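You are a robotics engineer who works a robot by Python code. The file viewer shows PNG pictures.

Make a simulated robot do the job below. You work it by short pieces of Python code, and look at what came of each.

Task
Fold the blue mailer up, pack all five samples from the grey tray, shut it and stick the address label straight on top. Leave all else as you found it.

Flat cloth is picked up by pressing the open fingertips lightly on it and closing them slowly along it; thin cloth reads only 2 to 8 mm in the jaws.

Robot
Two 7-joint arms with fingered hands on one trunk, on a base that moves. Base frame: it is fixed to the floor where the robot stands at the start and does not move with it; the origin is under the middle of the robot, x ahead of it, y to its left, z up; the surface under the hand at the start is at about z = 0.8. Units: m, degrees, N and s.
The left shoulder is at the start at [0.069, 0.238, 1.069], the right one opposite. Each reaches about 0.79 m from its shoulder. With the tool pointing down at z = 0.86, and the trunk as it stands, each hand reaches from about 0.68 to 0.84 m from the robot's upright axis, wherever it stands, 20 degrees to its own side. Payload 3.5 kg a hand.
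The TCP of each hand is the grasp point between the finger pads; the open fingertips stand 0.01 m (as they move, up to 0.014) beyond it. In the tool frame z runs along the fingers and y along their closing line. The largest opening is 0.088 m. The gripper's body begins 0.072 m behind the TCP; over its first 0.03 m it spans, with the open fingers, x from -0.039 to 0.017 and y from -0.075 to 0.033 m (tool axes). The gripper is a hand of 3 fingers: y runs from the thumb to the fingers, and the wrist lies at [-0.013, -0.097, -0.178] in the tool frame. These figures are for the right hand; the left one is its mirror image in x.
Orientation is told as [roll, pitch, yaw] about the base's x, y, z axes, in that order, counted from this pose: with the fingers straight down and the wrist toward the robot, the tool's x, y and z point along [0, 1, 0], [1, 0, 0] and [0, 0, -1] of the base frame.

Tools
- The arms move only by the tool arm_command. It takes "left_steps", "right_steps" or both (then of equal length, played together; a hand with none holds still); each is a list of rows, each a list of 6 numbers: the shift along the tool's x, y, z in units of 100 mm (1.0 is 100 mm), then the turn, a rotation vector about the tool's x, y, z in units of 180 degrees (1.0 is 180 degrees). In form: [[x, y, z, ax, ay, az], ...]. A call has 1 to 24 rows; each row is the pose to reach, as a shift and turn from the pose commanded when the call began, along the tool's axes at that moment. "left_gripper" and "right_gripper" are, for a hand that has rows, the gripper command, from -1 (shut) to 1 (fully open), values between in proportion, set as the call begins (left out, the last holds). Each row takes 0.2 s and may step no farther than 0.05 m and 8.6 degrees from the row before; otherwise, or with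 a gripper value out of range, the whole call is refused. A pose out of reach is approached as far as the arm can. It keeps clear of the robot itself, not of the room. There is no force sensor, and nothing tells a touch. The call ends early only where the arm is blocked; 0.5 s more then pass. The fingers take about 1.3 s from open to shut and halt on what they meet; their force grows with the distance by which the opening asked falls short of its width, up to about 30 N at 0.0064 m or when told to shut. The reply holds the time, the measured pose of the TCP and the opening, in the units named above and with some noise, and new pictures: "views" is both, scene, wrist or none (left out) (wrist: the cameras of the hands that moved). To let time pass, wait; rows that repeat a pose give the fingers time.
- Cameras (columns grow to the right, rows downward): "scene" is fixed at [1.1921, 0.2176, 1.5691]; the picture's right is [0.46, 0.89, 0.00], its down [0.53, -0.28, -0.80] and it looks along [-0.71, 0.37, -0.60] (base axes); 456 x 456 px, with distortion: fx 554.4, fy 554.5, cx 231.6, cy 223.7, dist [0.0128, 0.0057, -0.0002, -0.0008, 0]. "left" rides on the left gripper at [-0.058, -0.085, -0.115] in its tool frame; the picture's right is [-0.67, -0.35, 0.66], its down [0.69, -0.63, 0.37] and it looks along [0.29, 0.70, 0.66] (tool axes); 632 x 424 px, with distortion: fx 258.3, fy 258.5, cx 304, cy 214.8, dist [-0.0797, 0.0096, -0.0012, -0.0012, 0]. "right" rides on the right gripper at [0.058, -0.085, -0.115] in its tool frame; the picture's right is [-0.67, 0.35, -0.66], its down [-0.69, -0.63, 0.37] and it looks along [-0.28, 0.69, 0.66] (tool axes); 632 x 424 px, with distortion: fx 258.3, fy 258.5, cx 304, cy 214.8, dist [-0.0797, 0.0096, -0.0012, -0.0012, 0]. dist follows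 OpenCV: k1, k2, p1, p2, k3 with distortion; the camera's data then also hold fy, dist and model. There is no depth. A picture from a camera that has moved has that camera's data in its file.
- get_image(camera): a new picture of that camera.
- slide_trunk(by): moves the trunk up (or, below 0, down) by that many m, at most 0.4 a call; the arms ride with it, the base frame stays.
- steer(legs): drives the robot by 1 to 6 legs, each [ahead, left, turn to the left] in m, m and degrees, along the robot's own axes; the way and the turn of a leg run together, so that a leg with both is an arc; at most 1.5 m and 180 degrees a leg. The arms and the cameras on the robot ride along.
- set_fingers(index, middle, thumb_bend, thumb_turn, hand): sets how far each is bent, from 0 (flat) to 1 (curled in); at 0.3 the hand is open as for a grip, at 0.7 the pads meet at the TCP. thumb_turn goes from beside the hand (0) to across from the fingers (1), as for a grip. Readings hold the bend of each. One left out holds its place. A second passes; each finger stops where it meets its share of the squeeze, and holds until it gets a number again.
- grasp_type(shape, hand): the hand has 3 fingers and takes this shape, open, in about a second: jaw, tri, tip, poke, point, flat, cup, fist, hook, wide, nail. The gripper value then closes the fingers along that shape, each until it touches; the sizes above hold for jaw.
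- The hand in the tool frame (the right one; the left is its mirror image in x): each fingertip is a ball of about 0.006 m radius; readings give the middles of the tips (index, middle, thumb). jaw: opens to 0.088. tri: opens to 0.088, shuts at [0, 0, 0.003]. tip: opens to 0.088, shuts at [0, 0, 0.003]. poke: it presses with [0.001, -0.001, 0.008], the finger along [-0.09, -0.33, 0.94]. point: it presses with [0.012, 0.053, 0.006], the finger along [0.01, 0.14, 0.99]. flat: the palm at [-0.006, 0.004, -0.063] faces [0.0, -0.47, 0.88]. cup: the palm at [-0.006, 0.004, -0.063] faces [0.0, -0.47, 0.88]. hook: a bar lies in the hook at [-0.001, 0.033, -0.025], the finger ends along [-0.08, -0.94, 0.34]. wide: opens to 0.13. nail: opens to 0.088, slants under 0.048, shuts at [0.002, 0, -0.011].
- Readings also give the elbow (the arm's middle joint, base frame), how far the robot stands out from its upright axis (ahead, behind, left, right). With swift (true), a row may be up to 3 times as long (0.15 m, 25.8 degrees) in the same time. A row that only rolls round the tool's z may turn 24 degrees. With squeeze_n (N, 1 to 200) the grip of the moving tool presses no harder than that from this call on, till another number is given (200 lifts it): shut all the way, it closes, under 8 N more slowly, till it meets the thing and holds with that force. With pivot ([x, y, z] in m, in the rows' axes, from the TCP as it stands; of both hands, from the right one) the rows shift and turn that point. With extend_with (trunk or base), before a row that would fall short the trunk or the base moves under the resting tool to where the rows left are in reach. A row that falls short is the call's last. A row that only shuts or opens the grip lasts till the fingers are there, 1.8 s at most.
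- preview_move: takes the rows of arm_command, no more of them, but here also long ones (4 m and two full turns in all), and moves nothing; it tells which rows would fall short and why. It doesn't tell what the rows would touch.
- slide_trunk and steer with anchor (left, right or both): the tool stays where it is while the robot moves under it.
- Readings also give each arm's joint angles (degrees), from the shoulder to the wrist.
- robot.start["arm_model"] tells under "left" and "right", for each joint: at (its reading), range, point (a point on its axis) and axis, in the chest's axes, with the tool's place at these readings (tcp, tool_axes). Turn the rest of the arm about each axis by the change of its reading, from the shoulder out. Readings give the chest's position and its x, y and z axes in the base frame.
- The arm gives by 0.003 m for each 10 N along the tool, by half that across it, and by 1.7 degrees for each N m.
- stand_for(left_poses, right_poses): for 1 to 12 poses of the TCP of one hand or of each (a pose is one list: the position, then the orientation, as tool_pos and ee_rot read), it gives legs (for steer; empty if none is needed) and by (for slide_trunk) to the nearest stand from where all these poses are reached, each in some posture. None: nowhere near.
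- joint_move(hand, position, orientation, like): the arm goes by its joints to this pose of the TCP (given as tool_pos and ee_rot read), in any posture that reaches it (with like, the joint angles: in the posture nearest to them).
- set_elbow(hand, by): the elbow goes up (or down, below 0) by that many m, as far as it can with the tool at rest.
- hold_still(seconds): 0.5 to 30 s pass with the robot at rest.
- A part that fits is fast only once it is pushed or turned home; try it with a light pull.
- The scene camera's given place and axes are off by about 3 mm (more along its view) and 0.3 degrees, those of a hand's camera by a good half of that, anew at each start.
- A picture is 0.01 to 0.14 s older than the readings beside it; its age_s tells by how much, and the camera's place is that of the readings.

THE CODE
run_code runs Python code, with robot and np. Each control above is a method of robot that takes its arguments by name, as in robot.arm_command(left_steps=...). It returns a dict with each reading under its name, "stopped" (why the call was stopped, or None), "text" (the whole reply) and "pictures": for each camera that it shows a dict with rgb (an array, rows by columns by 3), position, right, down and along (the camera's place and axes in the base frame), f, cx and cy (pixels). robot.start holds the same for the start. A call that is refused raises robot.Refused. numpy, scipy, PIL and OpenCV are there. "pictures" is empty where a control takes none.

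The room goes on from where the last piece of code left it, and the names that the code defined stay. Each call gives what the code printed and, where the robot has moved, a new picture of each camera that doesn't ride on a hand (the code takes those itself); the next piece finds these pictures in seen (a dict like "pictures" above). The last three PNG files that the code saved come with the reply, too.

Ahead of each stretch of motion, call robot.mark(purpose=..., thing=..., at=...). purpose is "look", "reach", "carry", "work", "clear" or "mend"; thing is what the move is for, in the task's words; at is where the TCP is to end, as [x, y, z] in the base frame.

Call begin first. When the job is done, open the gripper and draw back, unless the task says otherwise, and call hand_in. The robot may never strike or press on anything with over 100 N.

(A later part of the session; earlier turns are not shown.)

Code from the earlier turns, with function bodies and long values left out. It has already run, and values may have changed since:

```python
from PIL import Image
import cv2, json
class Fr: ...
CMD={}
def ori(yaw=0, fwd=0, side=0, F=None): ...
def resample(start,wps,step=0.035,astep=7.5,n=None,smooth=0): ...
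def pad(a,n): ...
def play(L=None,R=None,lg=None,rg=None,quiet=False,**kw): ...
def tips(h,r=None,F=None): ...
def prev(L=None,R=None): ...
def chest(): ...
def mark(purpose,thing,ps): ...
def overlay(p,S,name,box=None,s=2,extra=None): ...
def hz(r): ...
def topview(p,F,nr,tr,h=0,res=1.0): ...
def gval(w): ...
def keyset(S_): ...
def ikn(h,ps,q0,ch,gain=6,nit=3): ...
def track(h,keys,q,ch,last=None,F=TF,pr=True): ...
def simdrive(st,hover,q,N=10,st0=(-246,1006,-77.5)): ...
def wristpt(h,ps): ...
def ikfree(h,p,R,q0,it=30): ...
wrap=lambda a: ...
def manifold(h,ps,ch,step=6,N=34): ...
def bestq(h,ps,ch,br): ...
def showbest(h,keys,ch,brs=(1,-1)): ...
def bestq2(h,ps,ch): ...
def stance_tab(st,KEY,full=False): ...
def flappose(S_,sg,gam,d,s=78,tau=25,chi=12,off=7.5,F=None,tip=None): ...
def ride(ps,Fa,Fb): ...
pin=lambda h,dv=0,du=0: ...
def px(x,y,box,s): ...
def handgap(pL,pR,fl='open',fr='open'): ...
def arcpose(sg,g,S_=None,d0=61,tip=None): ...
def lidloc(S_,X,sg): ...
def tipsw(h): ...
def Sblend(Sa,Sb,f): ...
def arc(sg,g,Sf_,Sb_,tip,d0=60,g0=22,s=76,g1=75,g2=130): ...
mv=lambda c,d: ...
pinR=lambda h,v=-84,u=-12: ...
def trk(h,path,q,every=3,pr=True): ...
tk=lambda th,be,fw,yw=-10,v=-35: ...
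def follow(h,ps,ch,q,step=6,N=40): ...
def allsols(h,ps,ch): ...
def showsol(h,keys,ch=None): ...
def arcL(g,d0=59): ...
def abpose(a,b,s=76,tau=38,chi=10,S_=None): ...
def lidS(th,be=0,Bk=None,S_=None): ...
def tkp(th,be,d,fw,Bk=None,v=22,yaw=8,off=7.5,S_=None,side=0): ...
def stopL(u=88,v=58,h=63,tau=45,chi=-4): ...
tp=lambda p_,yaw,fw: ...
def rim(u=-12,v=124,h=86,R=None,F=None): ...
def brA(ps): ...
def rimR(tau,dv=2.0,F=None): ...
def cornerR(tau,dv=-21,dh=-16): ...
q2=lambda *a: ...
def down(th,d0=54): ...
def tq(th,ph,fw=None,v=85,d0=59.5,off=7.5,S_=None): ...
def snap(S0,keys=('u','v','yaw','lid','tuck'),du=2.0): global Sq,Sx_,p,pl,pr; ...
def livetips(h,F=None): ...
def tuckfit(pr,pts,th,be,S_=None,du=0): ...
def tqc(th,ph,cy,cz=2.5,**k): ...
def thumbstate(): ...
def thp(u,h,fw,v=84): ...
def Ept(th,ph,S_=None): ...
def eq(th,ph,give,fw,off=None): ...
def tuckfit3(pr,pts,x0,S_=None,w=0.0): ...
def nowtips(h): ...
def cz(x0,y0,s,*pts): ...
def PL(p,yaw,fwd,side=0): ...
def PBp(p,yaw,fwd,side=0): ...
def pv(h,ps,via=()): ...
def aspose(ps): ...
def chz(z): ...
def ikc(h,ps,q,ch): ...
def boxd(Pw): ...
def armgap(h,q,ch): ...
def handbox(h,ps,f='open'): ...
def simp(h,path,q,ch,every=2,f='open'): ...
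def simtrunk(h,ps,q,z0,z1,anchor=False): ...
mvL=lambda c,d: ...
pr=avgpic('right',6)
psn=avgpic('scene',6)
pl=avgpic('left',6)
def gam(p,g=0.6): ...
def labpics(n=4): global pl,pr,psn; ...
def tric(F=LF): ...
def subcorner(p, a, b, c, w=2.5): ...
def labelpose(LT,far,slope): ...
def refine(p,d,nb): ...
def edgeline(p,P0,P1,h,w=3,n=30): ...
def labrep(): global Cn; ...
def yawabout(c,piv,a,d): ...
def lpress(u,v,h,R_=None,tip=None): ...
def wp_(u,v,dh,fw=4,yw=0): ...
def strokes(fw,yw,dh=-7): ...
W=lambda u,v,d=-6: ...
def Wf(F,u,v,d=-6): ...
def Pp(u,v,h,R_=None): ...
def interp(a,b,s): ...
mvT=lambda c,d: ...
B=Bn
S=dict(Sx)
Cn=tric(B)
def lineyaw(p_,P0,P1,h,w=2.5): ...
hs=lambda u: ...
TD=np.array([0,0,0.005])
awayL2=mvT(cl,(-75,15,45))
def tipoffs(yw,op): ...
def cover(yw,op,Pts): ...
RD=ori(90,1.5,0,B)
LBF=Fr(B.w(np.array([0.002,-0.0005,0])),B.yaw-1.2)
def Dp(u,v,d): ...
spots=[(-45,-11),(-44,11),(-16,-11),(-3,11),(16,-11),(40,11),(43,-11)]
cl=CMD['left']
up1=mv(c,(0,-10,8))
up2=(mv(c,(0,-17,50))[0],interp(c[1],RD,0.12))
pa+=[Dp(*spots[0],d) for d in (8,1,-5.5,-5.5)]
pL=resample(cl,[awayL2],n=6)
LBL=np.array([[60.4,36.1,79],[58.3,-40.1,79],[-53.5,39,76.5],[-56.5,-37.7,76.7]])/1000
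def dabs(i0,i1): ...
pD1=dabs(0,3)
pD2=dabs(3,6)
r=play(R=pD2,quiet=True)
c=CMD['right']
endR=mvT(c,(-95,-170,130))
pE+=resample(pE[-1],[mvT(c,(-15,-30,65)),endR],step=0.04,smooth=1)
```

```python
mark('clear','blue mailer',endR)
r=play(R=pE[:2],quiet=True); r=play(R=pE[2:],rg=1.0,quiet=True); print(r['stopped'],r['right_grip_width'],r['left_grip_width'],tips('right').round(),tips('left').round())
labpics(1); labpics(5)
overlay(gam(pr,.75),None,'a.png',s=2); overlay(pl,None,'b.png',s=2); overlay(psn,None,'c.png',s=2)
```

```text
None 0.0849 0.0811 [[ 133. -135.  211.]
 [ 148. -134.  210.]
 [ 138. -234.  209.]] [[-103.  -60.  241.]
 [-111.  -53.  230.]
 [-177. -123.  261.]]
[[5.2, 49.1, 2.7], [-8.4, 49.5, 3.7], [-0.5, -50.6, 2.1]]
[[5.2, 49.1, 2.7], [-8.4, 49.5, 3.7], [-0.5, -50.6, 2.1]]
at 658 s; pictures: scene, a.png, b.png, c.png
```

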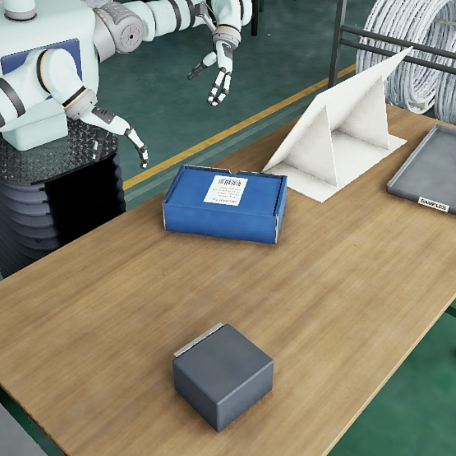

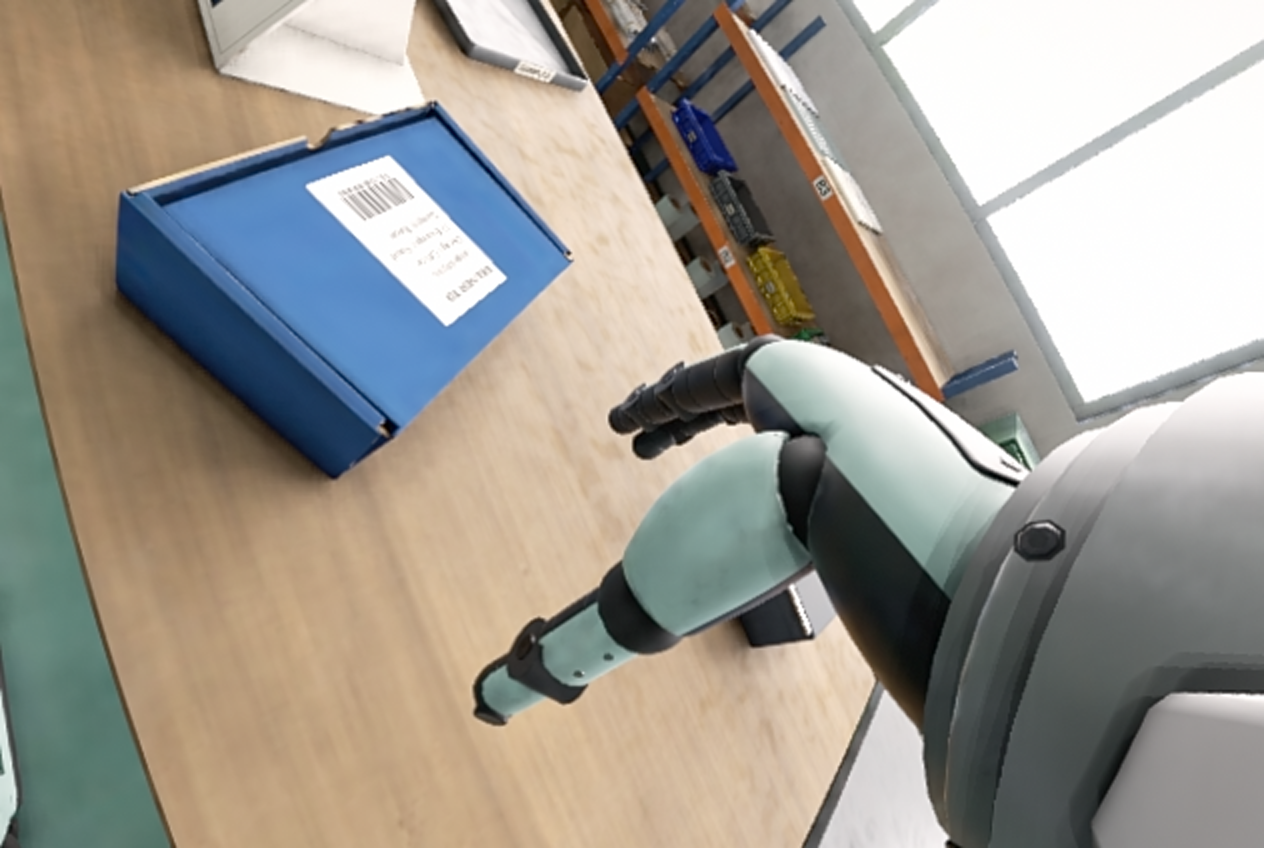

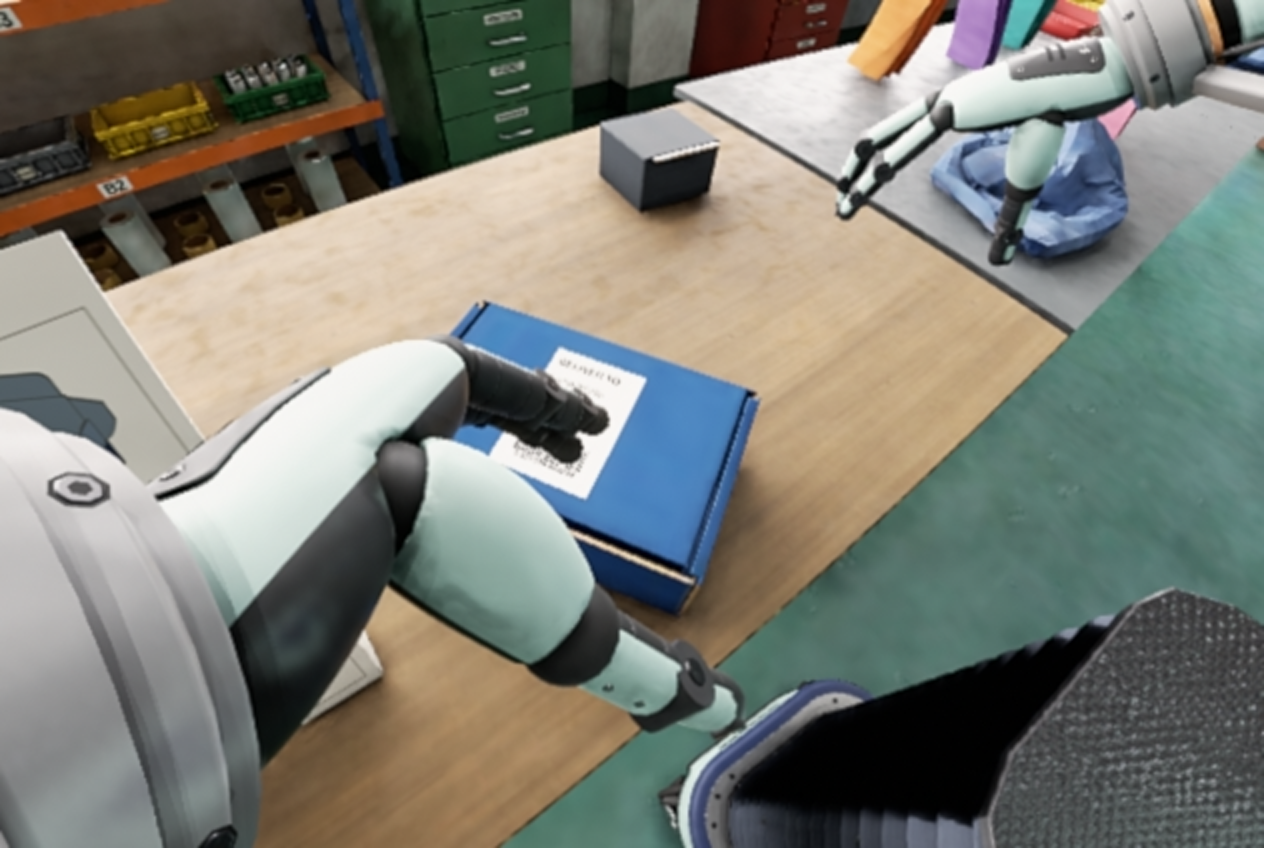

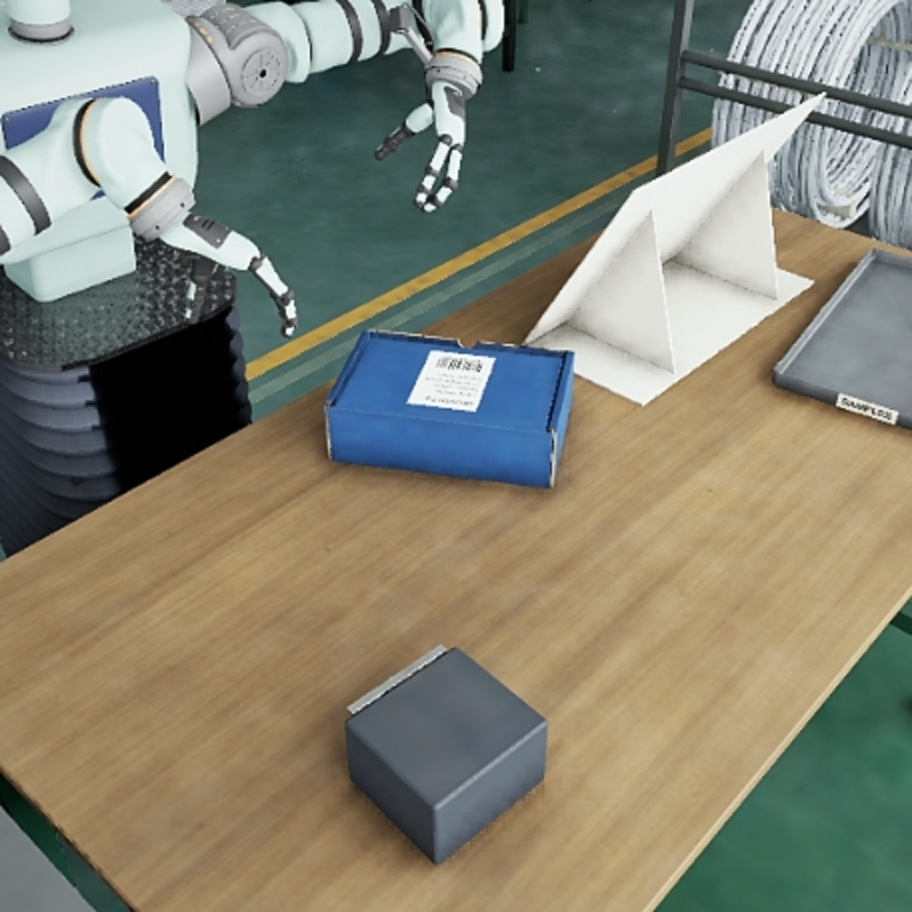

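```python
s0=dict(zip(['NL','NR','FR','FL'],cz(110,125,5,(688,266),(529,248),(467,384),(640,403))))
r0={k:np.array(v) for k,v in zip(['NL','NR','FR','FL'],q2((390,155),(305,186),(446,326),(507,278)))}
NB={'FL':(('FR',.7),('NL',.7)),'FR':(('FL',.7),('NR',.7)),'NL':(('NR',.7),('FL',.7)),'NR':(('NL',.7),('FR',.7))}
s_=refine(psn,s0,NB); r_=refine(pr,r0,NB); l_={}
labrep(); a=B.R.T@(Cn['FR']-Cn['NR']); print('right edge',np.degrees(np.arctan2(a[1],a[0])).round(2))
print('lid back edge',lineyaw(pr,(83,-105,79.5),(83,105,79.5),79.5,4),lineyaw(pl,(83,-105,79.5),(83,105,79.5),79.5,4))
overlay(gam(pr,.6),None,'a.png',box=(50,40,295,245),s=5)
Image.fromarray(topview(gam(pr,.7),B,(-100,100),(-145,145),78.5,0.3)).save('b.png')
st0=robot.start['pictures']['scene']['rgb']; Image.fromarray(cv2.resize(np.hstack([st0,psn['rgb']]),None,fx=1.4,fy=1.4,interpolation=cv2.INTER_CUBIC)).save('c.png')
```

```text
NL [-52.1  39.7  76.6] [array([-0.,  0.]), array([ 0., -0.])]
NR [-54.6 -37.5  76.6] [array([-0.2,  0.3]), array([ 0.1, -0.6])]
FR [ 60.2 -40.1  79.4] [array([-0. ,  0.1]), array([ 0. , -0.1])]
FL [62.3 37.2 79.3] [array([ 0.1, -0.1]), array([-0. ,  0.2])]
far edge [ 2.2 77.3 -0.1] -1.61
left edge [114.5  -2.5   2.8] -1.26
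right edge -1.32
lid back edge (np.float64(-0.58), array([85.7,  0.1]), np.float64(0.1)) (np.float64(-0.63), array([82.5, -0. ]), np.float64(0.15))
at 658 s; pictures: a.png, b.png, c.png
```

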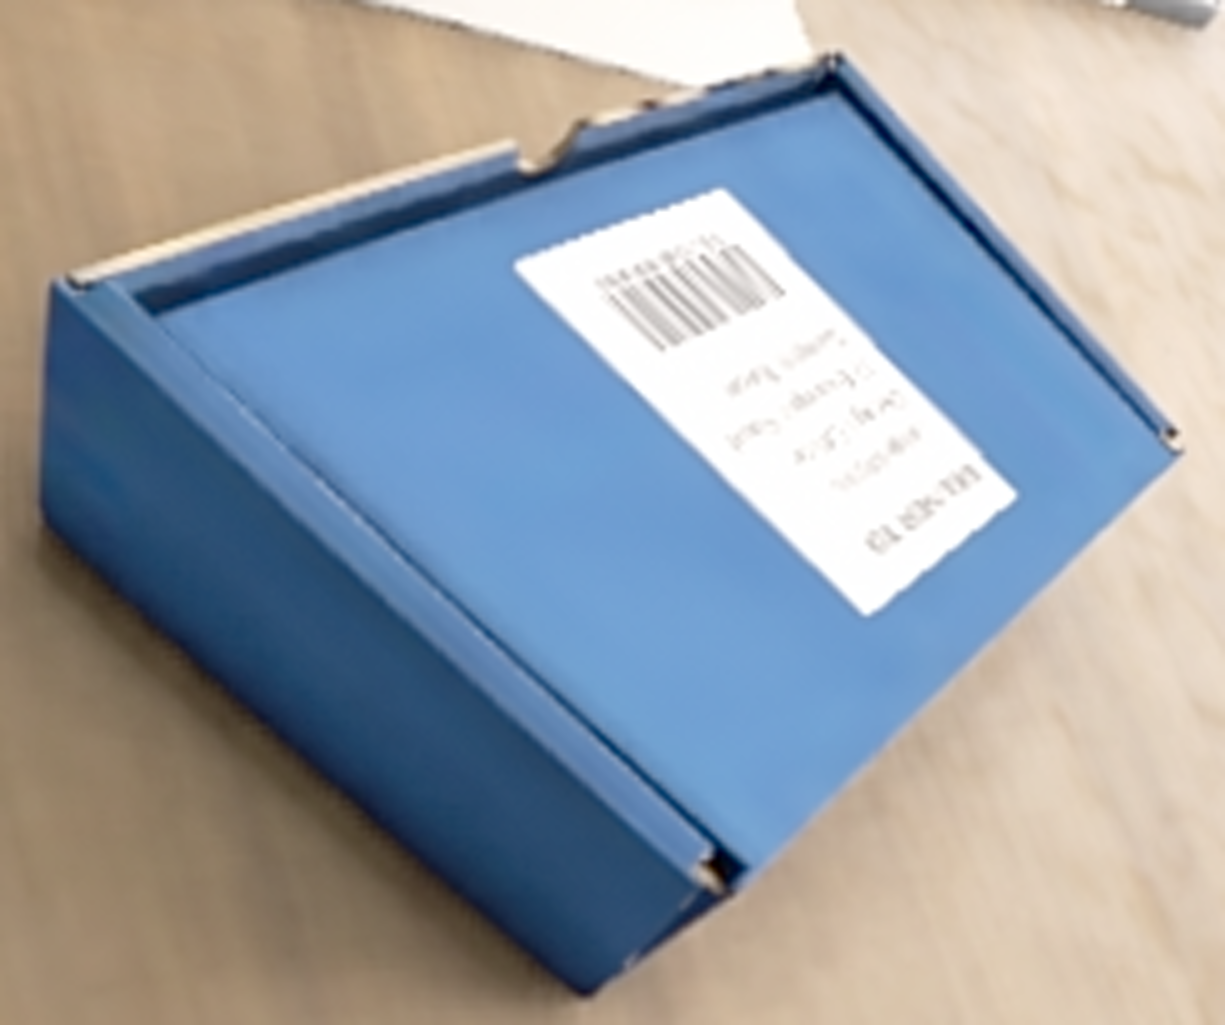

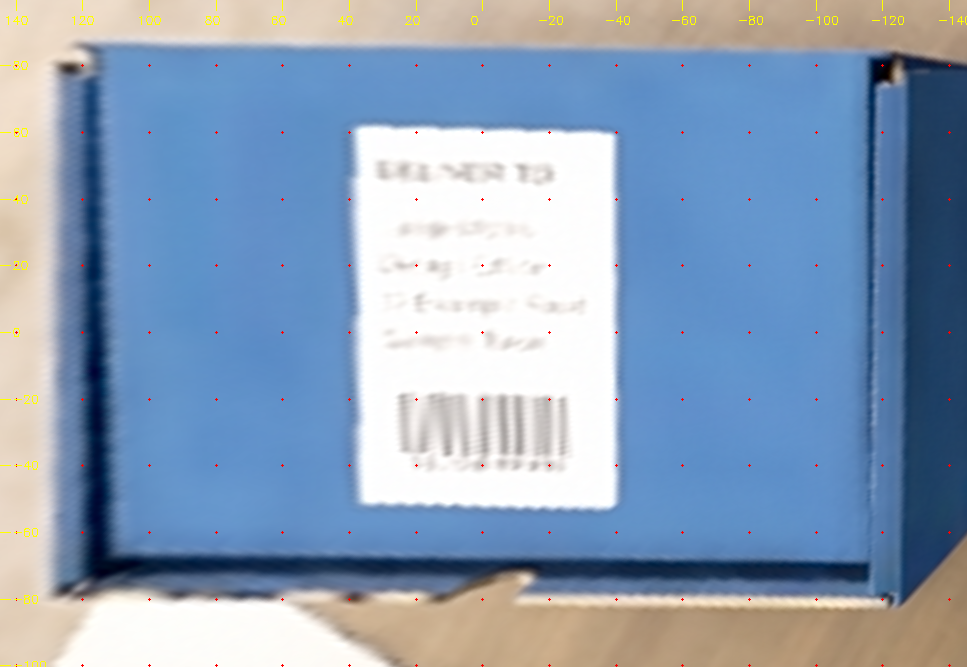

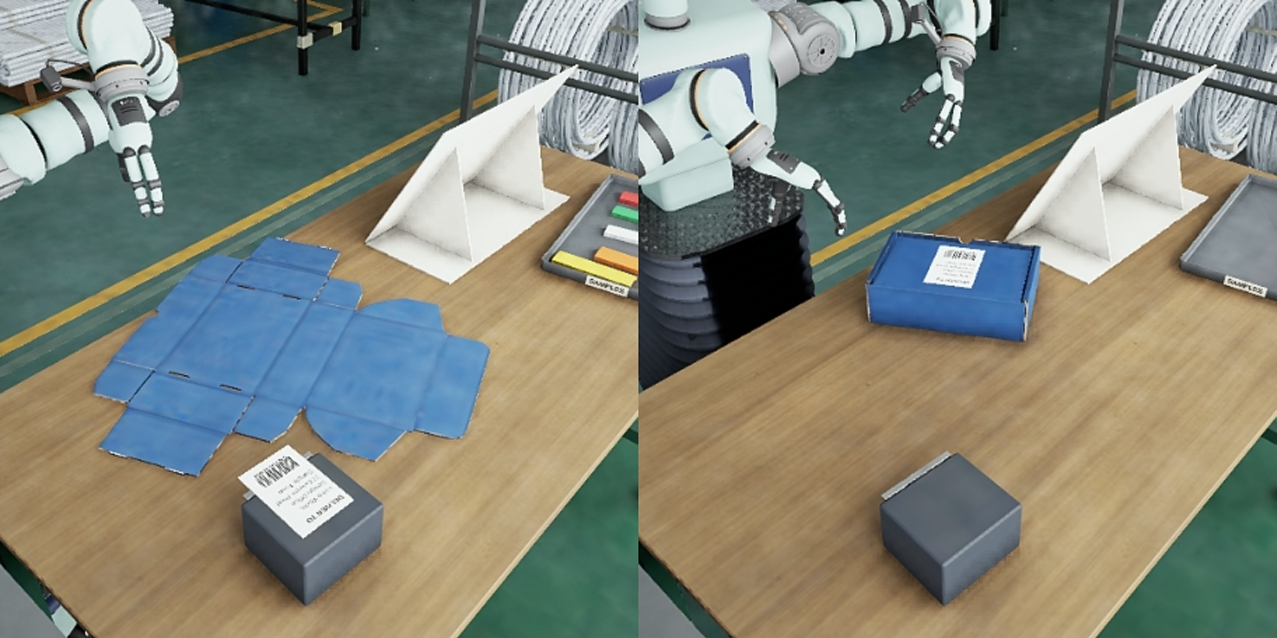

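Request:
hand_in()

```text
Handed in.
```

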